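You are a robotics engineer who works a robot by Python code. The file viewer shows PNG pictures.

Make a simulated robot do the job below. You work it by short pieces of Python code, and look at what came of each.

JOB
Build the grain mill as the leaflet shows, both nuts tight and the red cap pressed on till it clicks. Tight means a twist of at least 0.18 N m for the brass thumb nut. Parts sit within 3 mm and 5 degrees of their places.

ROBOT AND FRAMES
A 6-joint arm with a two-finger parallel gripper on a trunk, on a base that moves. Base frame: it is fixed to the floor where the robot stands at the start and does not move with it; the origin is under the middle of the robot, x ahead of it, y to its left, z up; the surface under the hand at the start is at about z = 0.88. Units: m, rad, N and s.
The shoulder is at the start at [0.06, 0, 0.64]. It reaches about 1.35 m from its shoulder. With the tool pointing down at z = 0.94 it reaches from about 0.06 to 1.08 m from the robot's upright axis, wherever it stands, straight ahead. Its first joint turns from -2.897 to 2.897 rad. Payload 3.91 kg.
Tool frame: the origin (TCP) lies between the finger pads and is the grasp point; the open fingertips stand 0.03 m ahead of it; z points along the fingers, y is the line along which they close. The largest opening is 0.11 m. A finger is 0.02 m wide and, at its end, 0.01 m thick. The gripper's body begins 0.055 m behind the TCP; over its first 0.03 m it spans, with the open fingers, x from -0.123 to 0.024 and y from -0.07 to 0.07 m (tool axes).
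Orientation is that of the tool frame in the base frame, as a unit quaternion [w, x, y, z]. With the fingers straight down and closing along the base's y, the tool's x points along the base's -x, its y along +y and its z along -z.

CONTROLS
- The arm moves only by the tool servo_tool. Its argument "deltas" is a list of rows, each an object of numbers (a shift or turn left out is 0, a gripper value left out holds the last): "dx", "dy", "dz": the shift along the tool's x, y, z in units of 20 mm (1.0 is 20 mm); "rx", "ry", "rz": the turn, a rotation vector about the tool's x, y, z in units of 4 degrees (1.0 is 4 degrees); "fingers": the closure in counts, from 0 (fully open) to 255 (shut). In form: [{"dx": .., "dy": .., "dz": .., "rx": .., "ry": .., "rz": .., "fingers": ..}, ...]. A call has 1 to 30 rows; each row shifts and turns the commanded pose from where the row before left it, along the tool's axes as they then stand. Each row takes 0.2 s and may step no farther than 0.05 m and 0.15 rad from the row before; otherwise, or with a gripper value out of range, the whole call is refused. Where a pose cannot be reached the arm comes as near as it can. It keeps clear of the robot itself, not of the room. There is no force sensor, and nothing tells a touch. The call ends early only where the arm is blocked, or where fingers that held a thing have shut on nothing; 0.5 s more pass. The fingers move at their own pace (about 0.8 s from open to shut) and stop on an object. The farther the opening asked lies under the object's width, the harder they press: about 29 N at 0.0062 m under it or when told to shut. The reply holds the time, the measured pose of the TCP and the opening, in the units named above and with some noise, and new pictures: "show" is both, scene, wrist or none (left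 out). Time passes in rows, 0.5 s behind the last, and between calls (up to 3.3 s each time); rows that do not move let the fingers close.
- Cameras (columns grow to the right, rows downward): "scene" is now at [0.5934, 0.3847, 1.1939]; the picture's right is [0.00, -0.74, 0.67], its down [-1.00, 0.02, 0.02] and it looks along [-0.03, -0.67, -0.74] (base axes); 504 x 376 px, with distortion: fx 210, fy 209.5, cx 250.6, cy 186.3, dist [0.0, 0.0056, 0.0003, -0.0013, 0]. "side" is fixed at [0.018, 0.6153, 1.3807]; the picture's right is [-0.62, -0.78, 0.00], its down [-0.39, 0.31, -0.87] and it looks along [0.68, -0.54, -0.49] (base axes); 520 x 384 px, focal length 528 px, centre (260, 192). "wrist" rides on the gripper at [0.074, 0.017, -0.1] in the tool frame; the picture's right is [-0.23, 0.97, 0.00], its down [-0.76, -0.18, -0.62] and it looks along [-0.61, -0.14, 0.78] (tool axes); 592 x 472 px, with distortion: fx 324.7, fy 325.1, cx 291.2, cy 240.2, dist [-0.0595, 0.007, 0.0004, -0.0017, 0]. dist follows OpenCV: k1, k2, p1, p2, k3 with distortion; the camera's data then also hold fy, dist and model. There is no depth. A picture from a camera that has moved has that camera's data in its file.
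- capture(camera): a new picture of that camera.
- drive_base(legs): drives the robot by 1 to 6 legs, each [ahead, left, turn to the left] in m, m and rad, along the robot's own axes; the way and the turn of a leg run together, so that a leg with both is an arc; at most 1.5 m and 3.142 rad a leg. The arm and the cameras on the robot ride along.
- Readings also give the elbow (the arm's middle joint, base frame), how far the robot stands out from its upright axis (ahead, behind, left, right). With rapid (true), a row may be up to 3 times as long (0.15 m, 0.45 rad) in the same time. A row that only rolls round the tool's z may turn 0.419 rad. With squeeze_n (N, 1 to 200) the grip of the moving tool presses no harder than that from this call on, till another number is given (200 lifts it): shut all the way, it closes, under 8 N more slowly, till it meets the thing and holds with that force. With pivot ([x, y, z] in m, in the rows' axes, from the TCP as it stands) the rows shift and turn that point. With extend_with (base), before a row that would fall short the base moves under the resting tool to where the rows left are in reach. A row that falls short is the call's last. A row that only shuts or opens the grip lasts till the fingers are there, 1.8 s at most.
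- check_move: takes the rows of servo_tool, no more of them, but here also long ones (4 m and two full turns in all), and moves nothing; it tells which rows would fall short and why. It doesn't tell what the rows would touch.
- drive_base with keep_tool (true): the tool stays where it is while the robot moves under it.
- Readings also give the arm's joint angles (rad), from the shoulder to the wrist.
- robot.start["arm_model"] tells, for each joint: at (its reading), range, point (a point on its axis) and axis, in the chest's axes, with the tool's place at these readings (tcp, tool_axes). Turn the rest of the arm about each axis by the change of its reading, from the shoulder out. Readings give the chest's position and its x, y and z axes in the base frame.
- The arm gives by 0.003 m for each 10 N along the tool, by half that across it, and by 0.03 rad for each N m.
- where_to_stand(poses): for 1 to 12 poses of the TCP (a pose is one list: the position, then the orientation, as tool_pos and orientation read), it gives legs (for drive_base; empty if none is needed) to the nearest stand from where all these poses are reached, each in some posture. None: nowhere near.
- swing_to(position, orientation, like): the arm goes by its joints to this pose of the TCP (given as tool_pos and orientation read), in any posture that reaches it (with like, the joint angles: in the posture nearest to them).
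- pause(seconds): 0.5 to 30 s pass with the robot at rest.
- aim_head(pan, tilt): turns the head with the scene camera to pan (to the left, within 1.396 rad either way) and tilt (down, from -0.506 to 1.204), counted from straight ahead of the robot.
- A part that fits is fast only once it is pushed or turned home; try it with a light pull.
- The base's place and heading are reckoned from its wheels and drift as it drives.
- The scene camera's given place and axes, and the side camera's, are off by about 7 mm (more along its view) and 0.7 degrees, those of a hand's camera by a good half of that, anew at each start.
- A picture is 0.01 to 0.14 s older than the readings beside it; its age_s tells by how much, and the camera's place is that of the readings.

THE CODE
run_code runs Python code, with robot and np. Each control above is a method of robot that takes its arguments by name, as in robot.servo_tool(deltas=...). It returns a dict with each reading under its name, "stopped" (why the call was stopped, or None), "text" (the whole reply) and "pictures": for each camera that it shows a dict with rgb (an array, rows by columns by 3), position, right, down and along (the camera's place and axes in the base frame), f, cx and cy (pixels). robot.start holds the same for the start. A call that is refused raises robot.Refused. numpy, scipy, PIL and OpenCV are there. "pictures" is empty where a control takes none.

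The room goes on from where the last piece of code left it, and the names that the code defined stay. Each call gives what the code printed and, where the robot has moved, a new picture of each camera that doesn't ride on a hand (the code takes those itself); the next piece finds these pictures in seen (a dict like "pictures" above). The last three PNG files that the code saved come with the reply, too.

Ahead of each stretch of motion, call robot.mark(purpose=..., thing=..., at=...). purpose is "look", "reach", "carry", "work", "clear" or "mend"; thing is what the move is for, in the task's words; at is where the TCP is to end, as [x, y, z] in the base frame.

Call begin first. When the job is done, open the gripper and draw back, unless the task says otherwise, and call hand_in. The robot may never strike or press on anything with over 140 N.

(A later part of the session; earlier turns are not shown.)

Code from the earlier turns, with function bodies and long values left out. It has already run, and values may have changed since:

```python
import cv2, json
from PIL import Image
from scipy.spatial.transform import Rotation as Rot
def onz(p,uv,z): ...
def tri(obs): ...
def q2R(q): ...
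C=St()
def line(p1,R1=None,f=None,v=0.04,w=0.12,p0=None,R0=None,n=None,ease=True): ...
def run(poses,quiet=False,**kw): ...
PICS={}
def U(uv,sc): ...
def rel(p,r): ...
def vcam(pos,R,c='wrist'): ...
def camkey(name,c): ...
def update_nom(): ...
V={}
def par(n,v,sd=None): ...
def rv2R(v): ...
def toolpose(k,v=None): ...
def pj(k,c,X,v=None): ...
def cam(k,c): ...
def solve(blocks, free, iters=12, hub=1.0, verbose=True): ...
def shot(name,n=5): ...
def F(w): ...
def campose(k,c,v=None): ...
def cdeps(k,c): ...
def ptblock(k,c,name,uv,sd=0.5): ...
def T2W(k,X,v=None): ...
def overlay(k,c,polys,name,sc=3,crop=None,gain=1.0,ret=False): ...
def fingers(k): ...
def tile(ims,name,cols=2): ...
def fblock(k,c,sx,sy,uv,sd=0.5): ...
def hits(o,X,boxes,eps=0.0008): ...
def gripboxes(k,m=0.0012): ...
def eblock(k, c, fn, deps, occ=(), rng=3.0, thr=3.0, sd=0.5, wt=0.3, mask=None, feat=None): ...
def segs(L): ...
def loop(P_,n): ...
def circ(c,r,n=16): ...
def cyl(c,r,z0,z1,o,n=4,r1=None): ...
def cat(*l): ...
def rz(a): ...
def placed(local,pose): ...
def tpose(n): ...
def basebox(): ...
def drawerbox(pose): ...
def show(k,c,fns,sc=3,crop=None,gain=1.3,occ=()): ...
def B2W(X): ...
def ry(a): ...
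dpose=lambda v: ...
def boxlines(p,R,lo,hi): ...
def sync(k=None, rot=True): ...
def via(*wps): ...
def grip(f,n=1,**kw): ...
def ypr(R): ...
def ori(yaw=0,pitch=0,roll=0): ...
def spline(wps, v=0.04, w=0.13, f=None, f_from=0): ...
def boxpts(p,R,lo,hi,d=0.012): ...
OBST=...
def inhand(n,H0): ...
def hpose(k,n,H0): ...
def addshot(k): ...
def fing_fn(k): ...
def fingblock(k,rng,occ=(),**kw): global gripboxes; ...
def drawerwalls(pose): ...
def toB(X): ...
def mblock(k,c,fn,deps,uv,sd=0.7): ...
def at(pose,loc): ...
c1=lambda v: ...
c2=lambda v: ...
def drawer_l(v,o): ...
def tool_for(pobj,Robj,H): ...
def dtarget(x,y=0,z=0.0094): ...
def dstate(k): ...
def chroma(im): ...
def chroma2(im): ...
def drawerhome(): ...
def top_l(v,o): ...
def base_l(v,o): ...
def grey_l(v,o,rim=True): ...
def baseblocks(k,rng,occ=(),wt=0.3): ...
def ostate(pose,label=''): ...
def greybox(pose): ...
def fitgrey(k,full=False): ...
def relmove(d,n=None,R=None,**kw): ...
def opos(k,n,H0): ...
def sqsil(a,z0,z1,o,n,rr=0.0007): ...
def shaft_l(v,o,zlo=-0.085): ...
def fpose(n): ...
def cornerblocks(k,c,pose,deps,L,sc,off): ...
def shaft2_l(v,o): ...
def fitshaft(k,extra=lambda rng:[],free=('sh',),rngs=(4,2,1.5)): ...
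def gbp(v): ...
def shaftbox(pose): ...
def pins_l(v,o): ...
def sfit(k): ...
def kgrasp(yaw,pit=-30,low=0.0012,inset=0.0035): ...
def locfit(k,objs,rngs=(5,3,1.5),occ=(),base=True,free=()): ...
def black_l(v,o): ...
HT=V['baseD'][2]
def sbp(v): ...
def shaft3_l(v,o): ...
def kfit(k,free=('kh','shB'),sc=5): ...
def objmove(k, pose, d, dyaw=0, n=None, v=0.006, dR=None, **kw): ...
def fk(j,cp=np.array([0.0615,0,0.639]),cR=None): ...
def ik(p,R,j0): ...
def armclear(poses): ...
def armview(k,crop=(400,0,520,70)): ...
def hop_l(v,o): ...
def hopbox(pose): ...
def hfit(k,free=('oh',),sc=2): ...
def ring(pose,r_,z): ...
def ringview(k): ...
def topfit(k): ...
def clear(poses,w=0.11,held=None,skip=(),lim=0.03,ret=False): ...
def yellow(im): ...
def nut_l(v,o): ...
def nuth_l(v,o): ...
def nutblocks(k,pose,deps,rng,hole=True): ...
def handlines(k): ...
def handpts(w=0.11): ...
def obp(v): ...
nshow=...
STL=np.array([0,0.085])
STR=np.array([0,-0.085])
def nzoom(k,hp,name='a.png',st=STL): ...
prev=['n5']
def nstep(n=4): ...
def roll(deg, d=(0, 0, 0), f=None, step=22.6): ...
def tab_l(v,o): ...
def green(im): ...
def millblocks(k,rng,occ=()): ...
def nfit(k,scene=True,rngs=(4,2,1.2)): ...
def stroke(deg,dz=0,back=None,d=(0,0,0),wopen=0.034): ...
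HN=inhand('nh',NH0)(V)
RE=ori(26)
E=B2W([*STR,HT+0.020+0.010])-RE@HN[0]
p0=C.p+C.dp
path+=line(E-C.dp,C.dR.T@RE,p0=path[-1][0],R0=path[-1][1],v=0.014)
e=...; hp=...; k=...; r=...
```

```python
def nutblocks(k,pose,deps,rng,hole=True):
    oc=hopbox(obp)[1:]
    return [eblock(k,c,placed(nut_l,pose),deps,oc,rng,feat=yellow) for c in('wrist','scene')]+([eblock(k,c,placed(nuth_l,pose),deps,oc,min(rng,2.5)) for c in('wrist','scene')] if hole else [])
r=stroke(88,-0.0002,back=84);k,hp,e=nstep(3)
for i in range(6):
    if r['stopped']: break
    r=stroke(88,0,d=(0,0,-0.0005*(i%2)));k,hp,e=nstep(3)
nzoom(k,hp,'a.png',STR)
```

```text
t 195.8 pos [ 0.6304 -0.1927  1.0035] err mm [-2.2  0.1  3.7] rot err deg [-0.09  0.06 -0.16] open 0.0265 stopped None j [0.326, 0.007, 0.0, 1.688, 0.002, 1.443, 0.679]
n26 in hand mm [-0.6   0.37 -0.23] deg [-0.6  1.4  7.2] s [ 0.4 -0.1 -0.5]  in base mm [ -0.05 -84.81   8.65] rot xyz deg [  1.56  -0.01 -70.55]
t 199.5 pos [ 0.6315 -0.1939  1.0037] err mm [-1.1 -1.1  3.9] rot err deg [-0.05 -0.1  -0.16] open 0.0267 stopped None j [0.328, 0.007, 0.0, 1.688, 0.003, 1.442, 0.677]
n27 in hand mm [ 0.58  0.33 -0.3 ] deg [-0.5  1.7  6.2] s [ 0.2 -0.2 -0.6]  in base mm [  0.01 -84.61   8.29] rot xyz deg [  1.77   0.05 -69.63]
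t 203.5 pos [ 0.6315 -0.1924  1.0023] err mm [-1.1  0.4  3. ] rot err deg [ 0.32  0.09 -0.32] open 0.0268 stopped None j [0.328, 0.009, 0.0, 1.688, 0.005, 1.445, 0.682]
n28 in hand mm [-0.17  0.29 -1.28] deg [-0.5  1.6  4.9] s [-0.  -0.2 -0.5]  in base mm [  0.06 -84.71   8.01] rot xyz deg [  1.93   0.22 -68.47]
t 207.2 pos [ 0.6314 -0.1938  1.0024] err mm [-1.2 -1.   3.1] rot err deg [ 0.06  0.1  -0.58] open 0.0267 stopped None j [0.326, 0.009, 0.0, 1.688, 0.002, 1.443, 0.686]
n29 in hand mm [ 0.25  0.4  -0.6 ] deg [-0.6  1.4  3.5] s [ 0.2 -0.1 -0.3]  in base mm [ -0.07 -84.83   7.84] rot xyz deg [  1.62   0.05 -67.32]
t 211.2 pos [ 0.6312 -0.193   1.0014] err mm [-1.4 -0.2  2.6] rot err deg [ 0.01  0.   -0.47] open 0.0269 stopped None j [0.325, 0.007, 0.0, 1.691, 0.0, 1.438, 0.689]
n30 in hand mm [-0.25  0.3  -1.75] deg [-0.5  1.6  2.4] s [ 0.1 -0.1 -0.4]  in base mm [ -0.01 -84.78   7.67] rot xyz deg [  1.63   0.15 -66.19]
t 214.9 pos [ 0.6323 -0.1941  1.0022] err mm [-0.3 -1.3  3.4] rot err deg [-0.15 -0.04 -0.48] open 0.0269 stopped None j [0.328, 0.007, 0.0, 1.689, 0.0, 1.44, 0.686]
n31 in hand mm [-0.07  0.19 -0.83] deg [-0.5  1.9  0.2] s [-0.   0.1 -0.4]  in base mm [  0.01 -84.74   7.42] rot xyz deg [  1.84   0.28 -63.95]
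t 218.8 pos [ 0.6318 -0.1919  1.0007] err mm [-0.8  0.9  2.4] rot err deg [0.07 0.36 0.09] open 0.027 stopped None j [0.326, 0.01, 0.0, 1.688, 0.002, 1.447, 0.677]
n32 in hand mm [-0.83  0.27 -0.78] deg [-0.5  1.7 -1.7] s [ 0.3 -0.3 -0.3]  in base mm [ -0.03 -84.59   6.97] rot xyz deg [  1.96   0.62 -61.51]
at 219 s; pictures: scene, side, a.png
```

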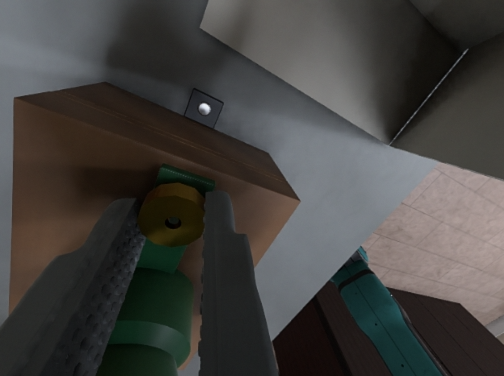

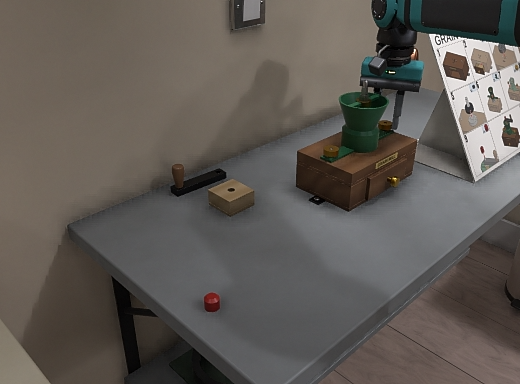

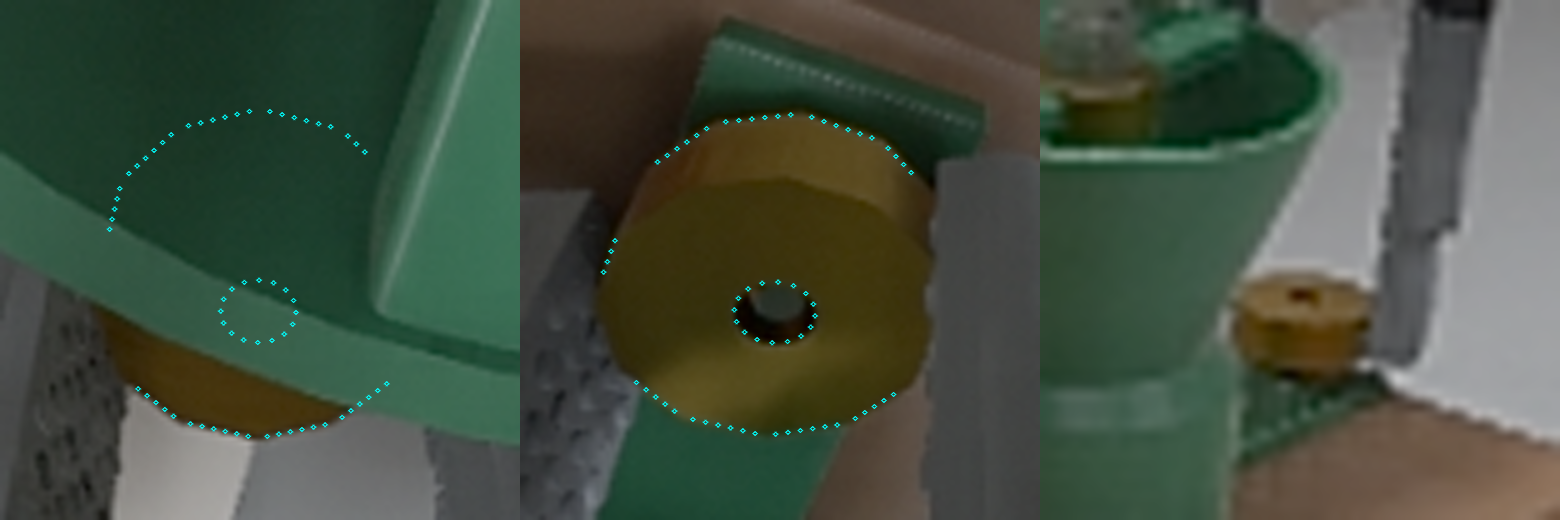

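```python
for i in range(9):
    ph=np.degrees(V['nh'][5])
    r=stroke(88,0,d=(0,0,-0.0005*(i%2)));k,hp,e=nstep(4)
    dph=(np.degrees(V['nh'][5])-ph+2+15)%30-15
    if r['stopped'] or (abs(dph)>2.5 and e[2]<0.0061): break
nzoom(k,hp,'a.png',STR)
```

```text
t 222.5 pos [ 0.6307 -0.1933  1.0023] err mm [-1.9 -0.5  4. ] rot err deg [ 0.21 -0.11  0.09] open 0.0269 stopped None j [0.328, 0.007, 0.0, 1.691, 0.007, 1.44, 0.674]
n33 in hand mm [-0.83  0.35 -0.52] deg [-0.4  1.6 -4.1] s [ 0.4  0.1 -0.7]  in base mm [ -0.26 -84.8    7.24] rot xyz deg [  1.82   0.26 -59.11]
t 226.4 pos [ 0.6313 -0.1919  1.0005] err mm [-1.3  0.9  2.7] rot err deg [-0.09  0.06 -0.06] open 0.0268 stopped None j [0.326, 0.007, 0.0, 1.691, 0.0, 1.44, 0.679]
n34 in hand mm [-1.31 -0.12 -1.45] deg [ 0.   0.9 -6.8] s [ 0.2 -0.2 -0.3]  in base mm [ -0.08 -85.39   7.22] rot xyz deg [  0.76   0.47 -56.46]
t 230.1 pos [ 0.6317 -0.1917  1.0019] err mm [-0.9  1.1  4.1] rot err deg [ 0.27 -0.01 -0.57] open 0.0264 stopped None j [0.328, 0.007, 0.0, 1.693, 0.007, 1.438, 0.684]
n35 in hand mm [-1.51 -0.24 -1.41] deg [ 0.   0.7 -9.8] s [ 0.3 -0.2 -0.3]  in base mm [  0.03 -85.48   7.23] rot xyz deg [  0.86   0.2  -54.03]
t 234.0 pos [ 0.6314 -0.1934  1.0011] err mm [-1.2 -0.6  3.8] rot err deg [ 0.21 -0.11 -0.58] open 0.0251 stopped None j [0.328, 0.007, 0.0, 1.693, 0.005, 1.438, 0.684]
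n36 in hand mm [-1.03 -0.15 -1.34] deg [0.1 0.7 7.4] s [ 0.5  0.  -0.2]  in base mm [ -0.03 -85.53   6.95] rot xyz deg [  0.83   0.12 -71.2 ]
t 237.7 pos [ 0.6309 -0.1926  1.0008] err mm [-1.7  0.2  3.5] rot err deg [-0.19  0.11 -0.06] open 0.0253 stopped None j [0.326, 0.007, 0.0, 1.695, 0.0, 1.438, 0.682]
n37 in hand mm [-1.52 -0.02 -1.6 ] deg [-0.1  1.   6.2] s [ 0.4 -0.  -0.3]  in base mm [ -0.14 -85.45   6.76] rot xyz deg [  0.83   0.3  -69.68]
t 241.6 pos [ 0.6315 -0.1918  0.9995] err mm [-1.1  1.   2.7] rot err deg [-0.19  0.11  0.09] open 0.0251 stopped None j [0.325, 0.007, 0.0, 1.695, 0.0, 1.438, 0.679]
n38 in hand mm [-1.82 -0.23 -1.91] deg [-0.2  0.6  6.4] s [ 0.4 -0.1 -0.2]  in base mm [ -0.03 -85.51   6.47] rot xyz deg [  0.51   0.12 -69.64]
t 245.3 pos [ 0.6313 -0.192   0.9999] err mm [-1.3  0.8  3.1] rot err deg [-0.3  -0.09 -0.48] open 0.0252 stopped None j [0.326, 0.005, 0.0, 1.695, 0.0, 1.435, 0.686]
n39 in hand mm [-1.17 -0.12 -0.93] deg [0.1 1.  7.5] s [ 0.4 -0.2 -0.2]  in base mm [ -0.07 -85.52   6.31] rot xyz deg [  0.71   0.24 -71.22]
t 249.2 pos [ 0.6313 -0.194   0.9984] err mm [-1.3 -1.2  2.1] rot err deg [0.06 0.1  0.86] open 0.0254 stopped None j [0.326, 0.009, 0.0, 1.691, 0.002, 1.44, 0.663]
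n40 in hand mm [-0.62 -0.16 -1.69] deg [-0.   0.2  4.4] s [ 0.3  0.1 -0.2]  in base mm [  0.   -85.58   5.98] rot xyz deg [  0.36   0.12 -66.81]
t 252.9 pos [ 0.6313 -0.194   0.9987] err mm [-1.3 -1.2  2.4] rot err deg [ 0.1  -0.31  0.35] open 0.0254 stopped None j [0.328, 0.007, 0.0, 1.695, 0.007, 1.435, 0.67]
n41 in hand mm [-0.88 -0.25 -1.75] deg [0.2 0.7 6.2] s [ 0.2  0.3 -0.2]  in base mm [ -0.03 -85.41   6.01] rot xyz deg [  0.77   0.16 -69.15]
at 253 s; pictures: scene, side, a.png
```

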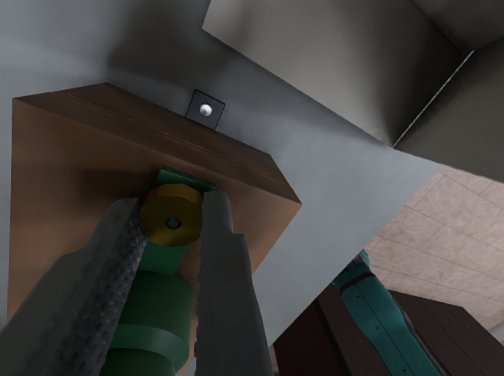

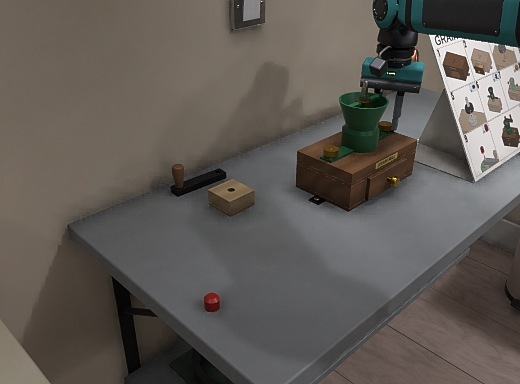

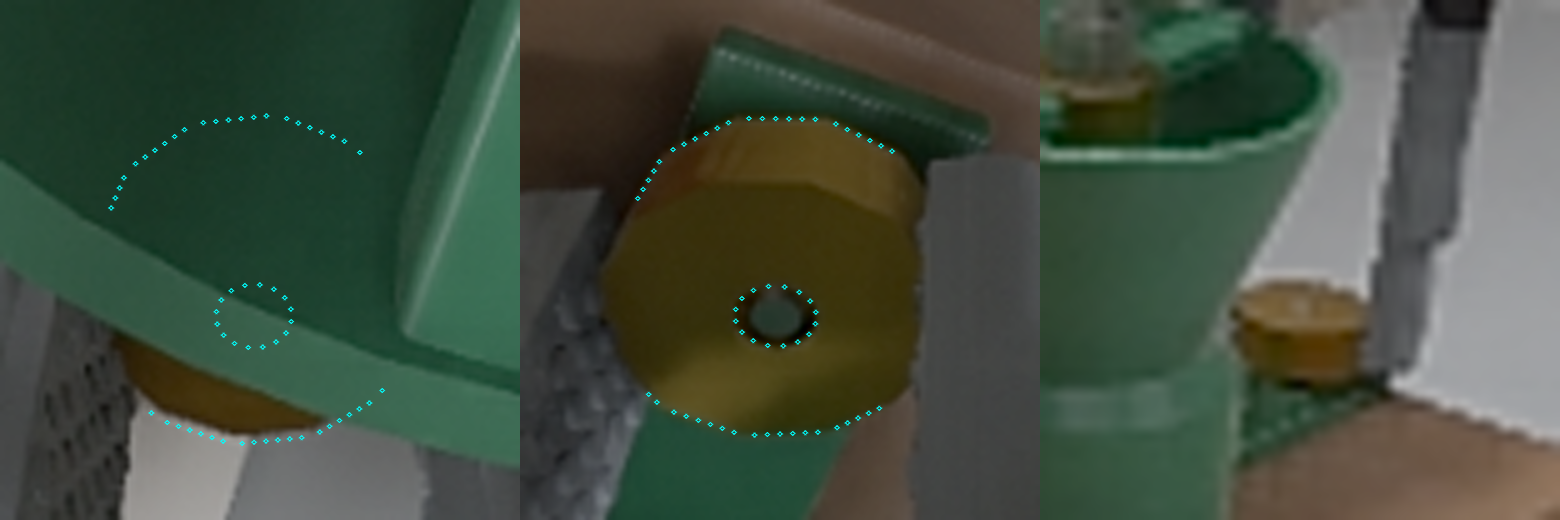

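```python
k0=k
r=stroke(18,0,back=45);k,hp,e=nstep(6);nzoom(k,hp,'a.png',STR)
def topview(k,c,ctr,z,half=0.02,n=400):
    g=np.linspace(-half,half,n);X,Y=np.meshgrid(g,g);Pw=B2W(np.c_[ctr[0]-Y.ravel(),ctr[1]-X.ravel(),np.full(n*n,HT+z)]);uv=pj(k,c,Pw).astype(np.float32).reshape(n,n,2)
    return np.clip(255*(np.clip(cv2.remap(PICS[k][c]['rgb'].astype(np.float32),uv[...,0],uv[...,1],cv2.INTER_CUBIC),0,255)/255)**.65,0,255).astype(np.uint8)
tile([topview(q,'scene',STR,0.0208) for q in('n38','n39','n40','n41',k)]+[topview('n19','scene',STL,0.0207)],'b.png',3)
```

```text
t 255.6 pos [ 0.6321 -0.1945  0.9994] err mm [-0.5 -1.7  3.1] rot err deg [-0.01 -0.08  0.09] open 0.0269 stopped None j [0.326, 0.009, 0.0, 1.693, 0.002, 1.435, 0.202]
n42 in hand mm [ 0.55  0.13 -0.98] deg [-0.2  1.2  3.2] s [ 0.3  0.3 -0.5]  in base mm [ -0.18 -84.85   4.89] rot xyz deg [  0.9    0.64 -39.23]
at 256 s; pictures: scene, side, a.png, b.png
```

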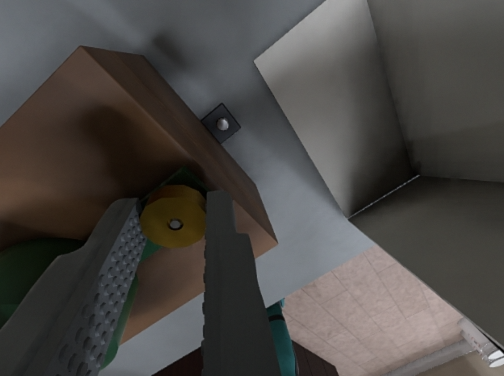

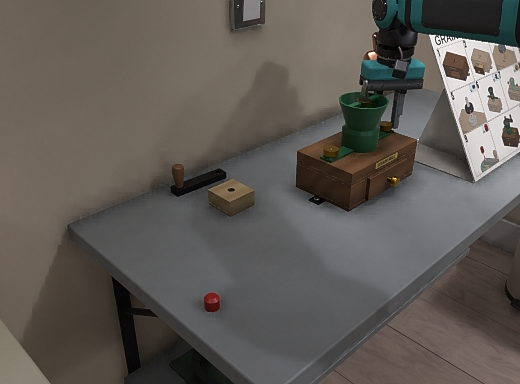

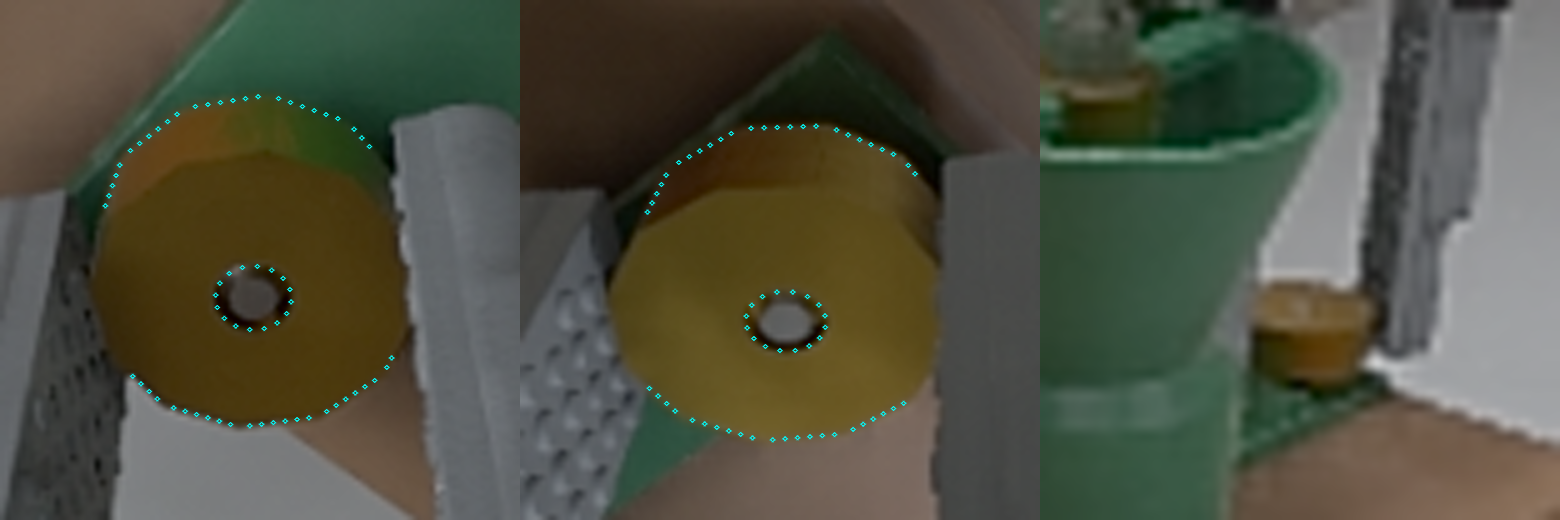

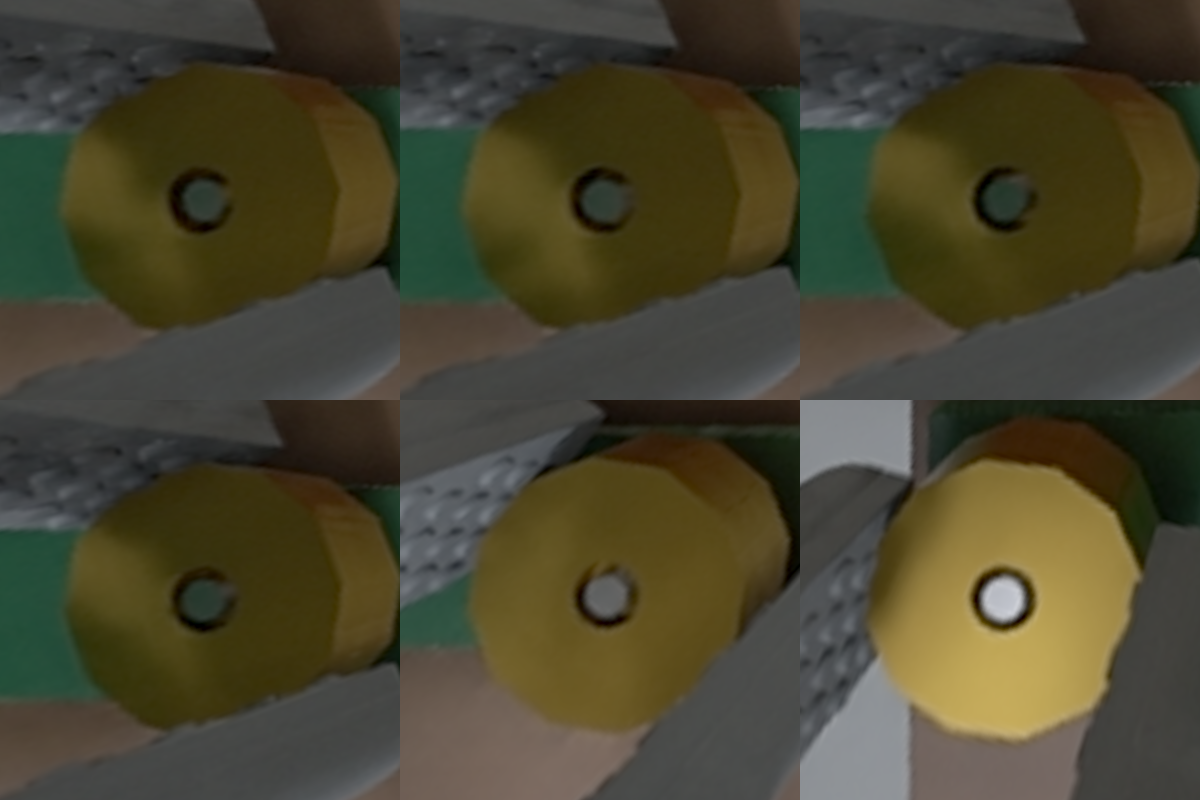

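```python
cw,cs_=cam('s0','wrist'),cam('s0','scene')
hc=tri([(cw,U((252,237),8)+[105,0]),(cam('w1','scene'),U((231,211),3)),(cam('r1','wrist'),U((968,180),2)),(cam('r1','scene'),U((31,151),2.4))]);print(hc)
kt=tri([(cw,U((208,282),1.5)),(cs_,U((1279-780,203),1.5)),(cam('r2','wrist'),U((804,532),2))]);print(kt)
d=kt[0]-hc[0]
par('crank',[hc[0][0],hc[0][1],np.arctan2(d[1],d[0])]);par('crankD',[0.011,0.012,0.012,0.112,0.0048],0.004);par('knobD',[0.1,0.011,0.055],0.004)
def crank_l(v,o):
    w,h,l0,l1,a=v['crankD'];L=[]
    for sg in(1,-1):
        z=0 if sg*o[1]>w else h;L.append(((-l0,sg*w,z),(l1,sg*w,z),30))
    z=0 if o[0]<-l0 else h;L.append(((-l0,w,z),(-l0,-w,z),8));z=0 if o[0]>l1 else h;L.append(((l1,w,z),(l1,-w,z),6))
    return segs(L+loop([(a,a,h),(a,-a,h),(-a,-a,h),(-a,a,h)],[6]))
def knobbox(pose): return [(*pose(V),(.087,-.013,.0125),(.113,.013,.062))]
cp=tpose('crank')
for rng in(3,2,1.2):
    CB=[eblock(k_,c,placed(crank_l,cp),['crank','crankD'],knobbox(cp),rng) for k_,c in[('s0','wrist'),('s0','scene'),('s3','scene'),('s1','wrist'),('s1','scene'),('w1','scene'),('r1','wrist'),('n3','scene')]]
    sd=solve(CB,['crank','crankD'])
print(V['crank'],np.degrees(V['crank'][2]),V['crankD'])
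fs=[placed(crank_l,cp)]
wl=[np.array([OBST['wall'][0]+OBST['wall'][1]@np.array([0,y,0])]) for y in np.arange(-.15,.15,.02)]
tile([show('s0','wrist',fs,3.5,(55,0,205,210),1.5),show('s0','scene',fs,5,(250,85,355,232),1.5),overlay('s0','wrist',wl,0,3.5,(40,0,190,210),1.5,1)],'a.png',3)
pc,Rc=cp(V);print('wall dist',OBST['wall'][1].T@(pc+Rc@[0.048,0,0]-OBST['wall'][0]))
```

```text
(array([0.8008, 0.0998, 0.8934]), [array([-0.2,  0.1]), array([0.1, 0.4]), array([-0.2, -0.2]), array([-0.9, -0.5])])
(array([0.7971, 0.1915, 0.9346]), [array([-1. ,  0.7]), array([0.2, 1.1]), array([-1.1, -1. ])])
n 661 rms 1.22 med 0.44
n 657 rms 0.94 med 0.49
n 648 rms 0.82 med 0.4
[0.801  0.0999 1.6132] 92.43074801296335 [0.0119 0.0131 0.0117 0.112  0.0051]
wall dist [-0.0454 -0.0154  0.0003]
at 256 s; pictures: a.png
```

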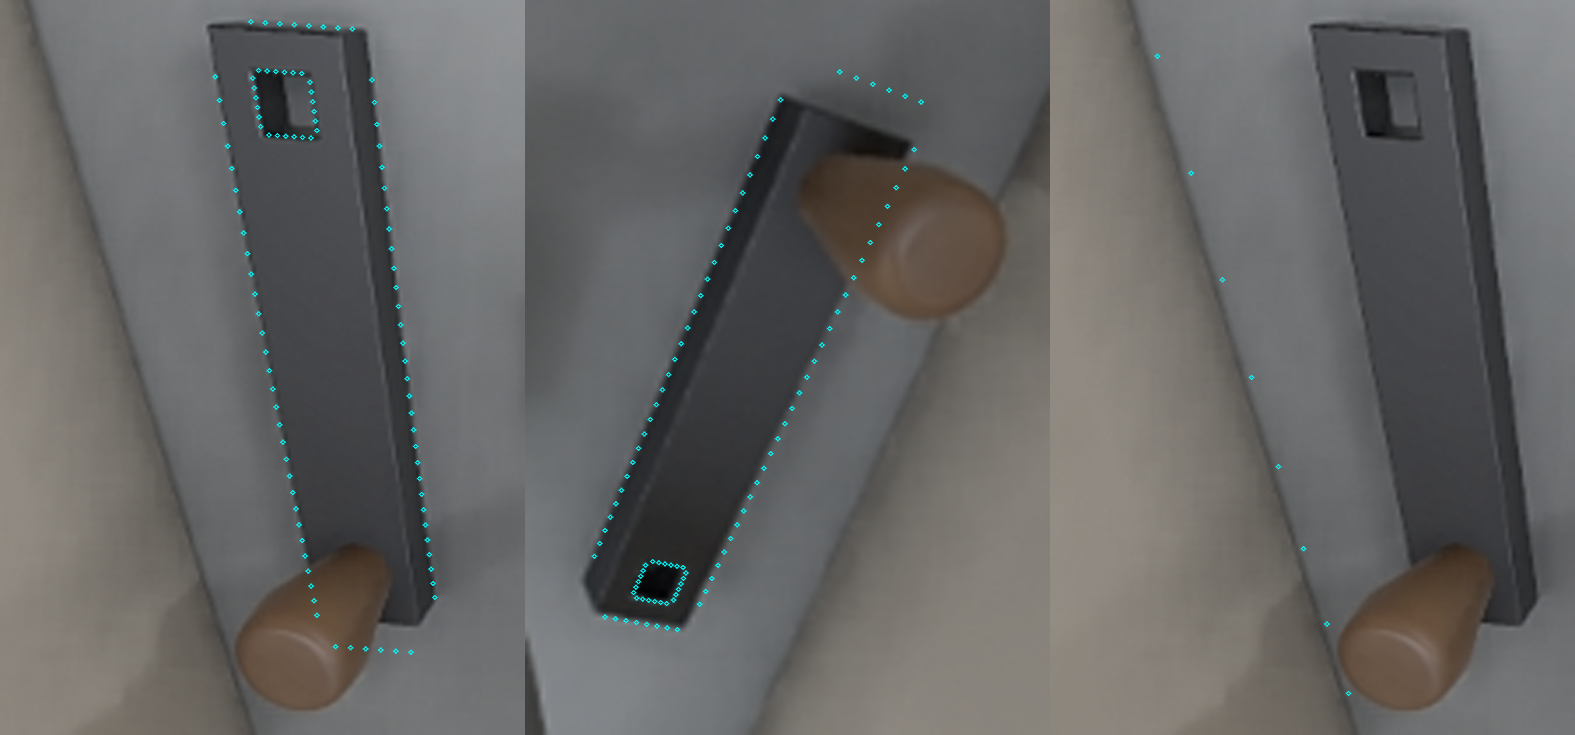

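```python
print(C.p,ypr(C.R),C.dp)
print({k:v for k,v in C.last.items() if k not in('text','pictures')})
```

```text
[ 0.6326 -0.1928  0.9963] [-30.5786   0.0042   0.1086] [0.0019 0.0008 0.0036]
{'stopped': None, 'clock': 255.6, 'tool_pos': [0.6321, -0.1945, 0.9994], 'orientation': [0.001, 0.263, 0.965, 0.001], 'opening': 0.0269, 'joint angles': [0.326, 0.009, 0.0, 1.693, 0.002, 1.435, 0.202], 'elbow': [0.1096, -0.0161, 1.2322], "joints allow a turn about the tool's z of": [2.793, -3.142], 'robot x, y, heading': [-0.0004, 0.0028, -0.001], 'stands out': [0.739, 0.305, 0.305, 0.305], 'chest position': [0.0619, -0.0007, 0.6391], 'chest axes': [[1.0, 0.0, -0.0029], [0.0001, 1.0, 0.0009], [0.0029, -0.0009, 1.0]], 'head pan, tilt': [-0.178, 0.538]}
at 256 s; pictures: none, as the robot has not moved
```

```python
for k,(c,Q,lo,hi) in OBST.items():
    if not k.startswith('hop'): print(k,np.round(c,4),np.round(np.degrees(np.arctan2(Q[1,0],Q[0,0])),1),np.round(lo,4),np.round(hi,4))
print([(k,np.round(PICS[k]['T'][0],3).tolist(),np.round(ypr(PICS[k]['T'][1])).tolist()) for k in PICS])
print({k:np.round(v,4).tolist() for k,v in V.items() if not k[:2] in('s_','h_','o_')})
```

```text
451, 1.137], [0.0, -0.0, -0.0]), ('w1', [0.5, 0.167, 1.142], [2.0, 10.0, -0.0]), ('w2', [0.482, -0.131, 1.142], [5.0, 18.0, 0.0]), ('w3', [0.384, -0.535, 1.16], [15.0, 35.0, 0.0]), ('w3b', [0.383, -0.534, 1.161], [15.0, 35.0, -0.0]), ('w3c', [0.383, -0.534, 1.161], [15.0, 35.0, -0.0]), ('r1', [0.569, -0.008, 1.126], [-40.0, 13.0, 6.0]), ('r2', [0.679, 0.31, 1.061], [-70.0, 0.0, -0.0]), ('d0', [0.685, 0.316, 0.922], [-70.0, -0.0, -0.0]), ('d1', [0.685, 0.316, 0.921], [-69.0, -0.0, -0.0]), ('d2', [0.426, -0.158, 0.934], [95.0, -0.0, -0.0]), ('d3', [0.442, -0.155, 0.931], [96.0, 0.0, -0.0]), ('d4', [0.524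, -0.146, 0.93], [96.0, 0.0, -0.0]), ('d5', [0.531, -0.143, 0.947], [96.0, 0.0, 0.0]), ('d6', [0.533, -0.144, 0.947], [96.0, 0.0, 0.0]), ('g0', [0.787, -0.173, 0.985], [96.0, -0.0, 0.0]), ('g1', [0.786, -0.172, 0.912], [96.0, 0.0, -0.0]), ('g2', [0.623, -0.108, 1.01], [140.0, -0.0, 0.0]), ('g3', [0.624, -0.109, 1.0], [140.0, -0.0, 0.0]), ('g4', [0.623, -0.106, 0.998], [140.0, -0.0, -0.0]), ('g5', [0.623, -0.109, 0.997], [140.0, -0.0, 0.0]), ('g6', [0.623, -0.109, 0.99], [140.0, -0.0, -0.0]), ('g7', [0.623, -0.109, 0.99], [140.0, -0.0, -0.0]), ('g8', [0.623, -0.109, 0.99], [140.0, -0.0, -0.0]), ('g9', [0.621, -0.108, 0.988], [140.0, -0.0, 0.0]), ('s0', [0.697, 0.142, 1.034], [111.0, -0.0, 0.0]), ('s1', [0.702, 0.14, 1.001], [111.0, -0.0, 0.0]), ('s2', [0.701, 0.14, 1.001], [111.0, 0.0, 0.0]), ('s3', [0.703, 0.138, 1.046], [111.0, 0.0, 0.0]), ('s4', [0.623, -0.109, 1.096], [96.0, 0.0, -0.0]), ('s5', [0.621, -0.111, 1.081], [96.0, 0.0, -0.0]), ('s6', [0.623, -0.11, 1.075], [96.0, 0.0, -0.0]), ('s7', [0.624, -0.109, 1.068], [96.0, 0.0, -0.0]), ('s8', [0.622, -0.11, 1.053], [96.0, 0.0, -0.0]), ('s9', [0.623, -0.109, 1.05], [96.0, 0.0, -0.0]), ('k0', [0.579, 0.128, 0.933], [96.0, -30.0, -0.0]), ('k1', [0.576, 0.126, 0.911], [96.0, -30.0, -0.0]), ('k2', [0.577, 0.126, 0.912], [96.0, -30.0, -0.0]), ('k3', [0.629, -0.101, 1.128], [51.0, -31.0, -0.0]), ('k4', [0.629, -0.102, 1.114], [50.0, -31.0, -0.0]), ('k5', [0.629, -0.102, 1.093], [50.0, -31.0, -0.0]), ('k6', [0.629, -0.1, 1.09], [51.0, -31.0, -0.0]), ('k7', [0.63, -0.099, 1.034], [51.0, -31.0, -0.0]), ('k8', [0.628, -0.102, 1.003], [50.0, -31.0, -1.0]), ('h0', [0.766, -0.411, 1.03], [103.0, 0.0, 0.0]), ('h1', [0.768, -0.411, 0.99], [104.0, 0.0, -0.0]), ('h2', [0.766, -0.406, 1.04], [104.0, 0.0, -0.0]), ('h3', [0.625, -0.11, 1.164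], [96.0, -0.0, -1.0]), ('h4', [0.619, -0.11, 1.106], [96.0, -0.0, -0.0]), ('h5', [0.62, -0.109, 1.097], [96.0, -0.0, -0.0]), ('h6', [0.626, -0.11, 1.094], [96.0, -0.0, -0.0]), ('h7', [0.624, -0.109, 1.091], [96.0, -0.0, -0.0]), ('h8', [0.622, -0.11, 1.087], [96.0, -0.0, -0.0]), ('h9', [0.623, -0.109, 1.068], [96.0, -0.0, -0.0]), ('h10', [0.622, -0.109, 1.067], [96.0, -0.0, -0.0]), ('n0', [0.474, 0.223, 0.945], [160.0, 0.0, 0.0]), ('n1', [0.47, 0.22, 0.918], [151.0, 0.0, 0.0]), ('n2', [0.47, 0.221, 0.918], [151.0, 0.0, 0.0]), ('n3', [0.616, -0.024, 1.024], [163.0, 0.0, -0.0]), ('n4', [0.615, -0.023, 1.018], [163.0, 0.0, -0.0]), ('n5', [0.615, -0.024, 1.014], [163.0, 0.0, -0.0]), ('n6', [0.614, -0.025, 1.01], [163.0, 0.0, -0.0]), ('n7', [0.614, -0.024, 1.008], [163.0, 0.0, -0.0]), ('n8', [0.614, -0.024, 1.006], [163.0, 0.0, -0.0]), ('n9', [0.614, -0.024, 1.006], [163.0, 0.0, -0.0]), ('n10', [0.615, -0.024, 1.005], [29.0, 1.0, -0.0]), ('n11', [0.616, -0.023, 1.003], [28.0, 1.0, -0.0]), ('n12', [0.614, -0.024, 1.002], [2.0, 0.0, -0.0]), ('n13', [0.613, -0.024, 1.002], [2.0, 1.0, 0.0]), ('n14', [0.613, -0.024, 1.001], [2.0, 1.0, 0.0]), ('n15', [0.614, -0.024, 1.002], [2.0, 0.0, 0.0]), ('n16', [0.613, -0.024, 1.002], [2.0, 0.0, 0.0]), ('n17', [0.614, -0.024, 1.0], [2.0, 1.0, 0.0]), ('n18', [0.613, -0.024, 1.001], [2.0, 0.0, 0.0]), ('n19', [0.611, -0.024, 1.002], [-5.0, 0.0, 0.0]), ('m0', [0.397, 0.271, 0.944], [22.0, 0.0, -0.0]), ('m1', [0.397, 0.267, 0.919], [26.0, -0.0, 0.0]), ('m2', [0.397, 0.267, 0.918], [26.0, -0.0, -0.0]), ('n20', [0.629, -0.196, 1.023], [26.0, -0.0, 0.0]), ('n21', [0.63, -0.192, 1.019], [26.0, 0.0, 0.0]), ('n22', [0.631, -0.193, 1.013], [26.0, 0.0, 0.0]), ('n23', [0.631, -0.194, 1.005], [26.0, 0.0, 0.0]), ('n24', [0.631, -0.193, 1.004], [-54.0, -0.0, 0.0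]), ('n25', [0.631, -0.193, 1.003], [-54.0, -0.0, 0.0]), ('n26', [0.631, -0.193, 1.004], [-58.0, -0.0, 0.0]), ('n27', [0.632, -0.193, 1.004], [-58.0, 0.0, 0.0]), ('n28', [0.632, -0.193, 1.002], [-58.0, -0.0, 0.0]), ('n29', [0.632, -0.194, 1.003], [-58.0, -0.0, 0.0]), ('n30', [0.631, -0.193, 1.001], [-58.0, 0.0, 0.0]), ('n31', [0.632, -0.193, 1.002], [-58.0, 0.0, 0.0]), ('n32', [0.631, -0.192, 1.001], [-58.0, -0.0, -0.0]), ('n33', [0.63, -0.193, 1.002], [-57.0, -0.0, 0.0]), ('n34', [0.631, -0.192, 1.001], [-58.0, 0.0, -0.0]), ('n35', [0.631, -0.192, 1.001], [-58.0, -0.0, 0.0]), ('n36', [0.631, -0.193, 1.001], [-58.0, -0.0, 0.0]), ('n37', [0.631, -0.192, 1.0], [-58.0, 0.0, -0.0]), ('n38', [0.631, -0.192, 1.0], [-58.0, 0.0, -0.0]), ('n39', [0.631, -0.192, 1.001], [-58.0, 0.0, 0.0]), ('n40', [0.632, -0.193, 0.999], [-57.0, -0.0, 0.0]), ('n41', [0.631, -0.193, 0.999], [-57.0, -0.0, 0.0]), ('n42', [0.632, -0.194, 0.999], [-30.0, 0.0, 0.0])]
{'c_wrist': [-0.0014, -0.0007, 0.0045, 0.0025, 0.0004, -0.0014], 'c_scene0': [0.006, 0.007, -0.0157, -0.0058, -0.0019, -0.0109], 'c_scene1': [-0.0041, -0.004, -0.0171, -0.0119, -0.0063, -0.0052], 'c_side': [-0.0035, -0.0005, 0.0027, 0.0012, 0.0037, 0.006], 'p_FL': [0.5492, -0.011, 0.9565], 'p_BL': [0.6768, 0.0017, 0.9568], 'p_BR': [0.6981, -0.2068, 0.9568], 'p_FR': [0.5698, -0.2187, 0.9574], 'p_FLb': [0.5493, -0.0112, 0.8805], 'p_BLb': [0.6764, 0.0017, 0.8806], 'p_hole': [0.6235, -0.1088, 0.9572], 'p_nutA': [0.4715, 0.2219, 0.8949], 'p_nutB': [0.3962, 0.269, 0.8953], 'p_cap': [0.4926, 0.3213, 0.8985], 'p_black': [0.579, 0.1172, 0.8961], 'p_shaft': [0.6986, 0.1397, 1.0334], 'p_crankh': [0.8003, 0.0998, 0.8932], 'p_lBL': [0.4683, -0.284, 0.8835], 'p_lTR': [0.6559, -0.6936, 1.1442], 'p_grey': [0.7863, -0.1721, 0.8924], 'p_d1': [0.5676, 0.2984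, 0.9209], 'p_d2': [0.6033, 0.2007, 0.9203], 'p_hop': [0.7677, -0.4106, 0.9692], 'p_FRb': [0.5697, -0.2192, 0.8804], 'p_lTL': [0.6184, -0.2717, 1.1441], 'p_lBR': [0.5265, -0.7297, 0.8057], 'fing': [0.0097, 0.001, 0.0299], 'zt': [0.8797], 'base': [0.6235, -0.1086, 0.0995], 'baseD': [0.0649, 0.1048, 0.0772], 'baseH': [0.0062, 0.085, 0.0025, 0.0185, 0.0027], 'baseO': [0.0543, 0.0085, 0.0519], 'drawer': [0.5884, 0.2511, 0.3542], 'drawerD': [0.115, 0.0526, 0.0414, 0.008, 0.059, 0.046], 'drawerT': [0.0049, 0.0044, 0.005], 'drawerP': [0.03], 'dh': [0.0, -0.0037, 0.0002, -0.0005, 0.0027, -0.004], 'fing2': [0.0105, 0.0104, 0.0153, 0.0153, 0.0044], 'slot': [-0.0287, -0.0229, 0.0099, 0.0086], 'pinL': [-0.0001, 0.0189, 0.0027], 'pinR': [-0.0001, -0.019, 0.0027], 'studL': [-0.0005, 0.085, 0.0024], 'studR': [-0.0001, -0.0852, 0.0026], 'decal': [0.0006], 'grey': [0.7864, -0.1723, -0.6666], 'greyD': [0.0289, 0.0125, 0.0073, 0.0034, 0.0189], 'gh': [0.0003, -0.0001, -0.0009, -0.0007, -0.0052, 0.0021], 'shaftD': [0.0059, 0.0043, 0.0134, 0.0037, 0.026, 0.003], 'shaft0': [0.6992, 0.1401, 1.0074, 0.0007, -0.0013, 0.3756], 'sh': [0.0, 0.0, 0.0, 0.0, 0.0, 0.0], 'jour': [0.005, -0.123], 'greyB': [-0.0007, -0.0003, 0.0013, 0.0], 'black': [0.5792, 0.1171, 0.8904], 'blackD': [0.0289, 0.0116, 0.0159, 0.0063], 'kh': [-0.0005, 0.0002, -0.0005, -0.0175, -0.0154, 0.0036], 'shB': [0.0, 0.0, 0.0, 0.002, -0.007, 0.0], 'hop': [0.7674, -0.4102, 0.2391], 'hopD': [0.0459, 0.0913, 0.0089, 0.014, 0.1019, 0.0128, 0.004, 0.0041, 0.034], 'hopD2': [0.0914, 0.0272, 0.0428], 'oh': [-0.0007, 0.001, 0.0001, -0.0062, -0.0067, 0.0047], 'top': [-0.0011, -0.0005, 0.1282], 'nutD': [0.0134, 0.015, 0.0032, 0.0049], 'nA': [0.4719, 0.2219, 0.0112], 'nh': [0.0006, 0.0001, -0.001, -0.0042, 0.021, 0.055], 'hopB': [-0.0011, 0.001, 0.0011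, -0.0027], 'tabL': [0.101], 'nB': [0.3956, 0.2684, -0.0658], 'crank': [0.801, 0.0999, 1.6132], 'crankD': [0.0119, 0.0131, 0.0117, 0.112, 0.0051], 'knobD': [0.1, 0.011, 0.055]}
at 256 s; pictures: none, as the robot has not moved
```

```python
for k,(c,Q,lo,hi) in OBST.items():
    if not k.startswith('hop'): print(k,np.round(c,4),np.round(np.degrees(np.arctan2(Q[1,0],Q[0,0])),1),np.round(lo,4),np.round(hi,4))
ims=[]
X=np.array([[0.799,0.145,0.9]])
best=[]
for k in PICS:
    for c in('wrist','scene'):
        if c not in PICS[k] or 's_'+k not in V: continue
        try:
            o,Q=campose(k,c);Y=(X-o)@Q;uv=pj(k,c,X)[0];h,w=PICS[k][c]['rgb'].shape[:2]
            if Y[0,2]>0.05 and 40<uv[0]<w-40 and 40<uv[1]<h-40 and abs(Y[0,:2]).max()<1.2*Y[0,2]: best.append((round(Y[0,2]/PICS[k][c]['f']*1000,2),k,c,uv.round()))
        except Exception as e: pass
best.sort(key=lambda t:t[0]);print(best[:12])
Image.fromarray(np.clip(PICS['n42']['side']['rgb'],0,255).astype(np.uint8)).resize((1300,960),Image.BICUBIC).save('b.png')
for _,k,c,uv in best[:6]:
    ims.append(overlay(k,c,[],0,3,(uv[0]-100,uv[1]-80,uv[0]+100,uv[1]+80),1.2,1))
tile(ims,'a.png',3)
```

```text
base [ 0.6227 -0.1087  0.8794] 5.7 [-0.0648 -0.1048  0.    ] [0.0648 0.1048 0.0774]
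studL [ 0.6143 -0.0242  0.8794] 0.0 [-0.003 -0.003  0.   ] [0.003 0.003 0.099]
studR [ 0.6312 -0.1933  0.8794] 0.0 [-0.003 -0.003  0.   ] [0.003 0.003 0.099]
shaft [ 0.6235 -0.1085  0.9565] 5.7 [-0.006 -0.006  0.   ] [0.006  0.006  0.1016]
block [0.6985 0.14   0.88  ] 5.7 [-0.031 -0.031  0.   ] [0.031 0.031 0.032]
knob [0.787 0.2   0.88 ] 0.0 [-0.014 -0.014  0.   ] [0.014 0.014 0.065]
leaflet [ 0.4683 -0.284   0.8835] -84.9 [ 0.     0.    -0.004] [0.43  0.301 0.004]
wall [0.8427 0.1676 0.8794] 5.4 [ 0 -2 -1] [1 2 1]
table [0.     0.     0.8794] 0.0 [ 0.3  -0.8  -0.05] [0.9 0.4 0. ]
shaft2 [ 0.6235 -0.1086  0.957 ] 5.7 [-0.0045 -0.0045  0.    ] [0.0045 0.0045 0.1282]
nutA [ 0.6151 -0.024   0.957 ] 0.0 [-0.013 -0.013  0.   ] [0.013 0.013 0.021]
nutB [0.3959 0.269  0.8794] 0.0 [-0.015 -0.015  0.   ] [0.015 0.015 0.018]
cap [0.4922 0.3214 0.8794] 0.0 [-0.015 -0.015  0.   ] [0.015 0.015 0.018]
gusset [ 0.6571 -0.3507  0.883 ] 5.7 [-0.05 -0.3   0.  ] [0.003 0.003 0.22 ]
[(np.float64(0.6), 's1', 'wrist', array([133., 125.])), (np.float64(0.6), 's2', 'wrist', array([129., 124.])), (np.float64(0.68), 's0', 'wrist', array([144., 105.])), (np.float64(0.71), 's3', 'wrist', array([158., 105.])), (np.float64(0.77), 'd0', 'wrist', array([407., 403.])), (np.float64(0.78), 'd1', 'wrist', array([405., 405.])), (np.float64(0.85), 'n19', 'wrist', array([538., 276.])), (np.float64(0.88), 's1', 'scene', array([303., 181.])), (np.float64(0.88), 's2', 'scene', array([304., 183.])), (np.float64(0.9), 'n14', 'wrist', array([506., 295.])), (np.float64(0.9), 'n15', 'wrist', array([507., 295.])), (np.float64(0.9), 'n17', 'wrist', array([506., 295.]))]
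at 256 s; pictures: b.png, a.png
```

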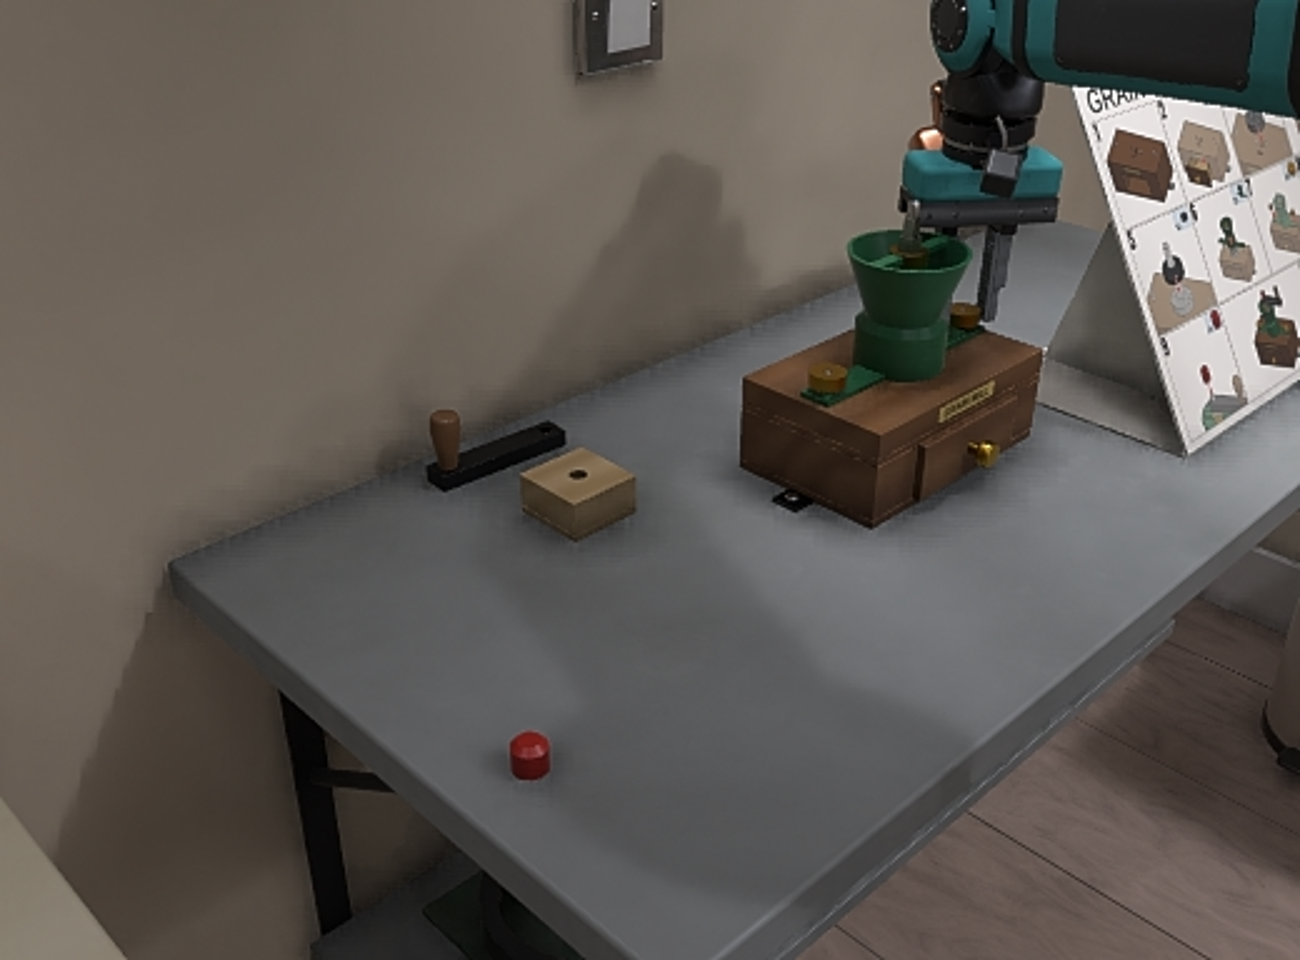

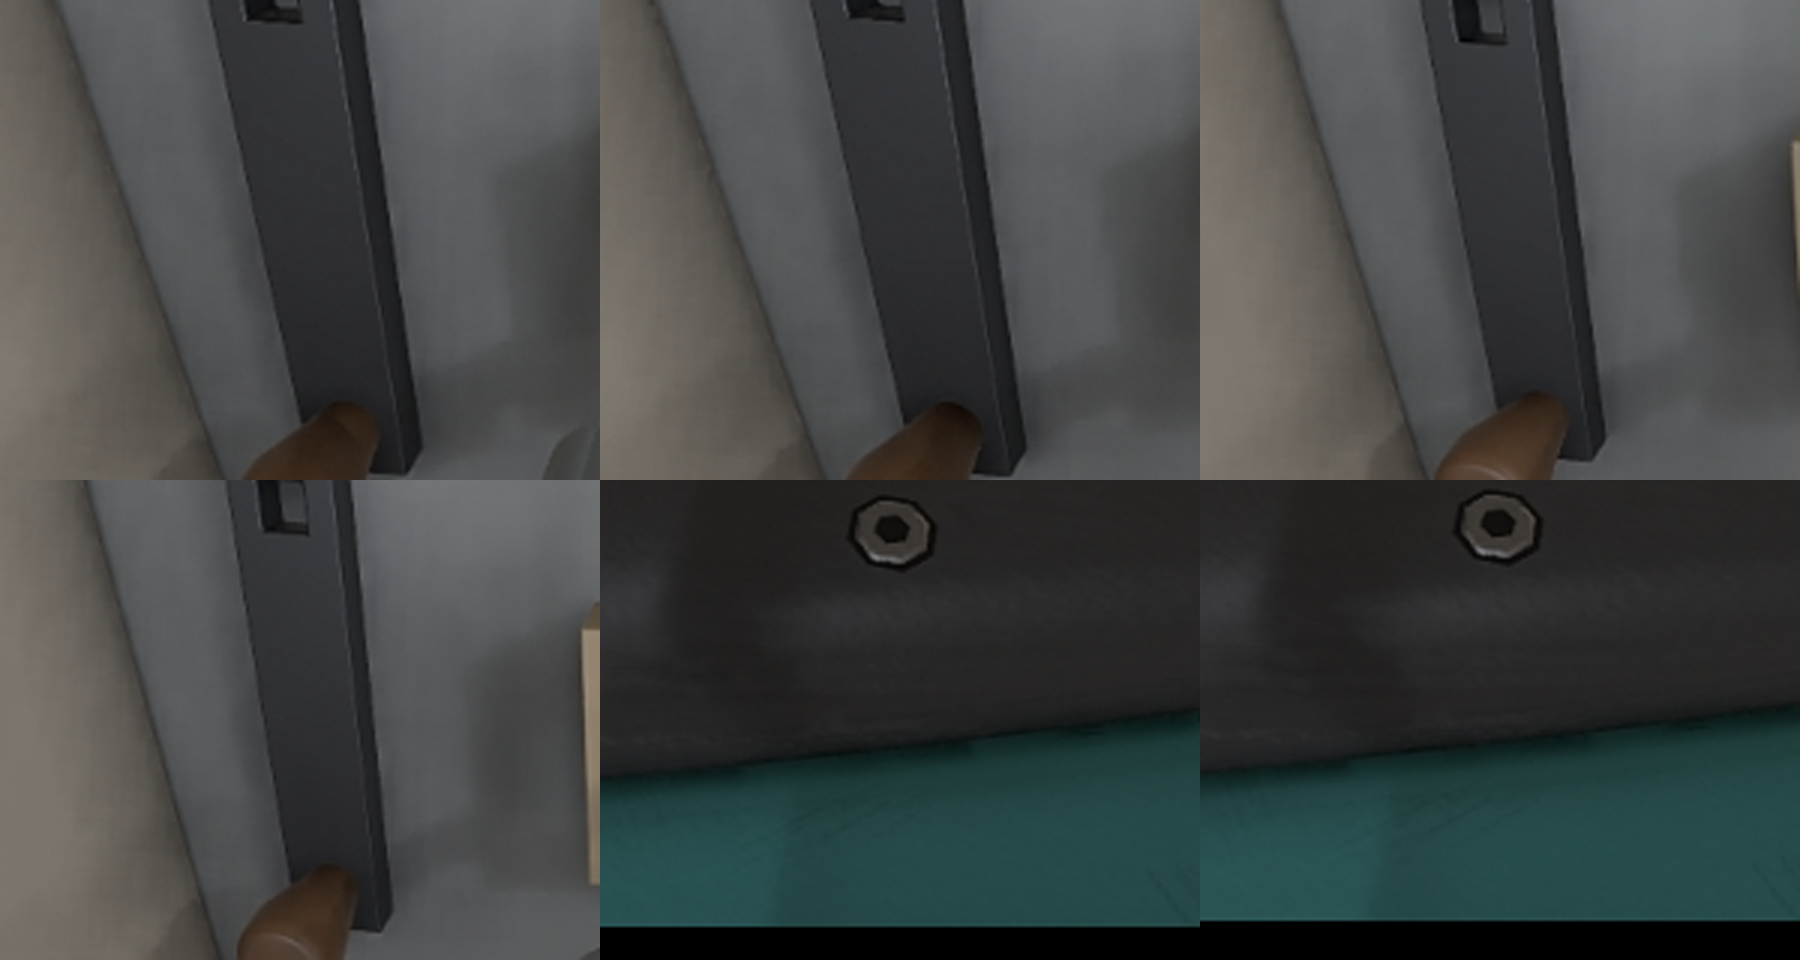

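```python
o,Q=campose('n42','side');print(o)
cw,Qw_,_,_=OBST['wall'];nw=Qw_[:,0]
def ray(k,c,uv):
    o,Q=campose(k,c);p=PICS[k][c];K=np.array([[p['f'],0,p['cx']],[0,p.get('fy',p['f']),p['cy']],[0,0,1]])
    x=cv2.undistortPoints(np.array([[uv]],float),K,np.array(p.get('dist',[0]*5),float))[0,0];d=Q@np.r_[x,1];return o,d/np.linalg.norm(d)
o,d=ray('n42','side',((585+.5)/2.5-.5,(73+.5)/2.5-.5));Xs=o+d*((cw-o)@nw+0.01)/(d@nw);print(Xs)
best=[]
for k in PICS:
    for c in('wrist','scene'):
        if c not in PICS[k] or 's_'+k not in V: continue
        try:
            o,Q=campose(k,c);Y=(Xs[None]-o)@Q;uv=pj(k,c,Xs[None])[0];h,w=PICS[k][c]['rgb'].shape[:2]
            if Y[0,2]>0.05 and 0<uv[0]<w and 0<uv[1]<h and abs(Y[0,:2]).max()<1.3*Y[0,2]: best.append((k,c,uv.round()))
        except Exception as e: pass
print(best)
```

```text
[0.0145 0.6148 1.3834]
[0.8683 0.0048 1.1476]
[('w1', 'wrist', array([221., 445.])), ('w2', 'wrist', array([428., 385.])), ('w3', 'wrist', array([532., 280.])), ('w3b', 'wrist', array([531., 280.])), ('w3c', 'wrist', array([532., 280.])), ('r1', 'wrist', array([569., 361.]))]
at 256 s; pictures: none, as the robot has not moved
```

```python
def ray(p,uv):
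    K=np.array([[p['f'],0,p['cx']],[0,p.get('fy',p['f']),p['cy']],[0,0,1]]);uv=np.array(uv,float)
    x=cv2.undistortPoints(uv.reshape(-1,1,2),K,np.array(p.get('dist',[0]*5),float)).reshape(-1,2)
    d=np.c_[x,np.ones(len(x))]@np.array([p['right'],p['down'],p['along']]);d/=np.linalg.norm(d,axis=1)[:,None]
    return d.reshape(uv.shape[:-1]+(3,))
print(onz(cam('s1','wrist'),pj('s1','wrist',np.array([[0.8,0.1,0.89]]))[0],0.89))
print(list(PICS)[:5])
ims=[overlay(k,c,[],0,1.3,None,1.5,1) for k,c in(('s1','wrist'),('s1','scene'),('g0','scene'),('g1','wrist'),('r2','scene'),('n19','wrist'))]
tile(ims,'a.png',3)
Image.fromarray(overlay('n42','side',[],0,6,(20,130,240,330),1.5,1)).save('b.png')
```

```text
[0.8  0.1  0.89]
['start', 'w1', 'w2', 'w3', 'w3b']
at 256 s; pictures: b.png
```

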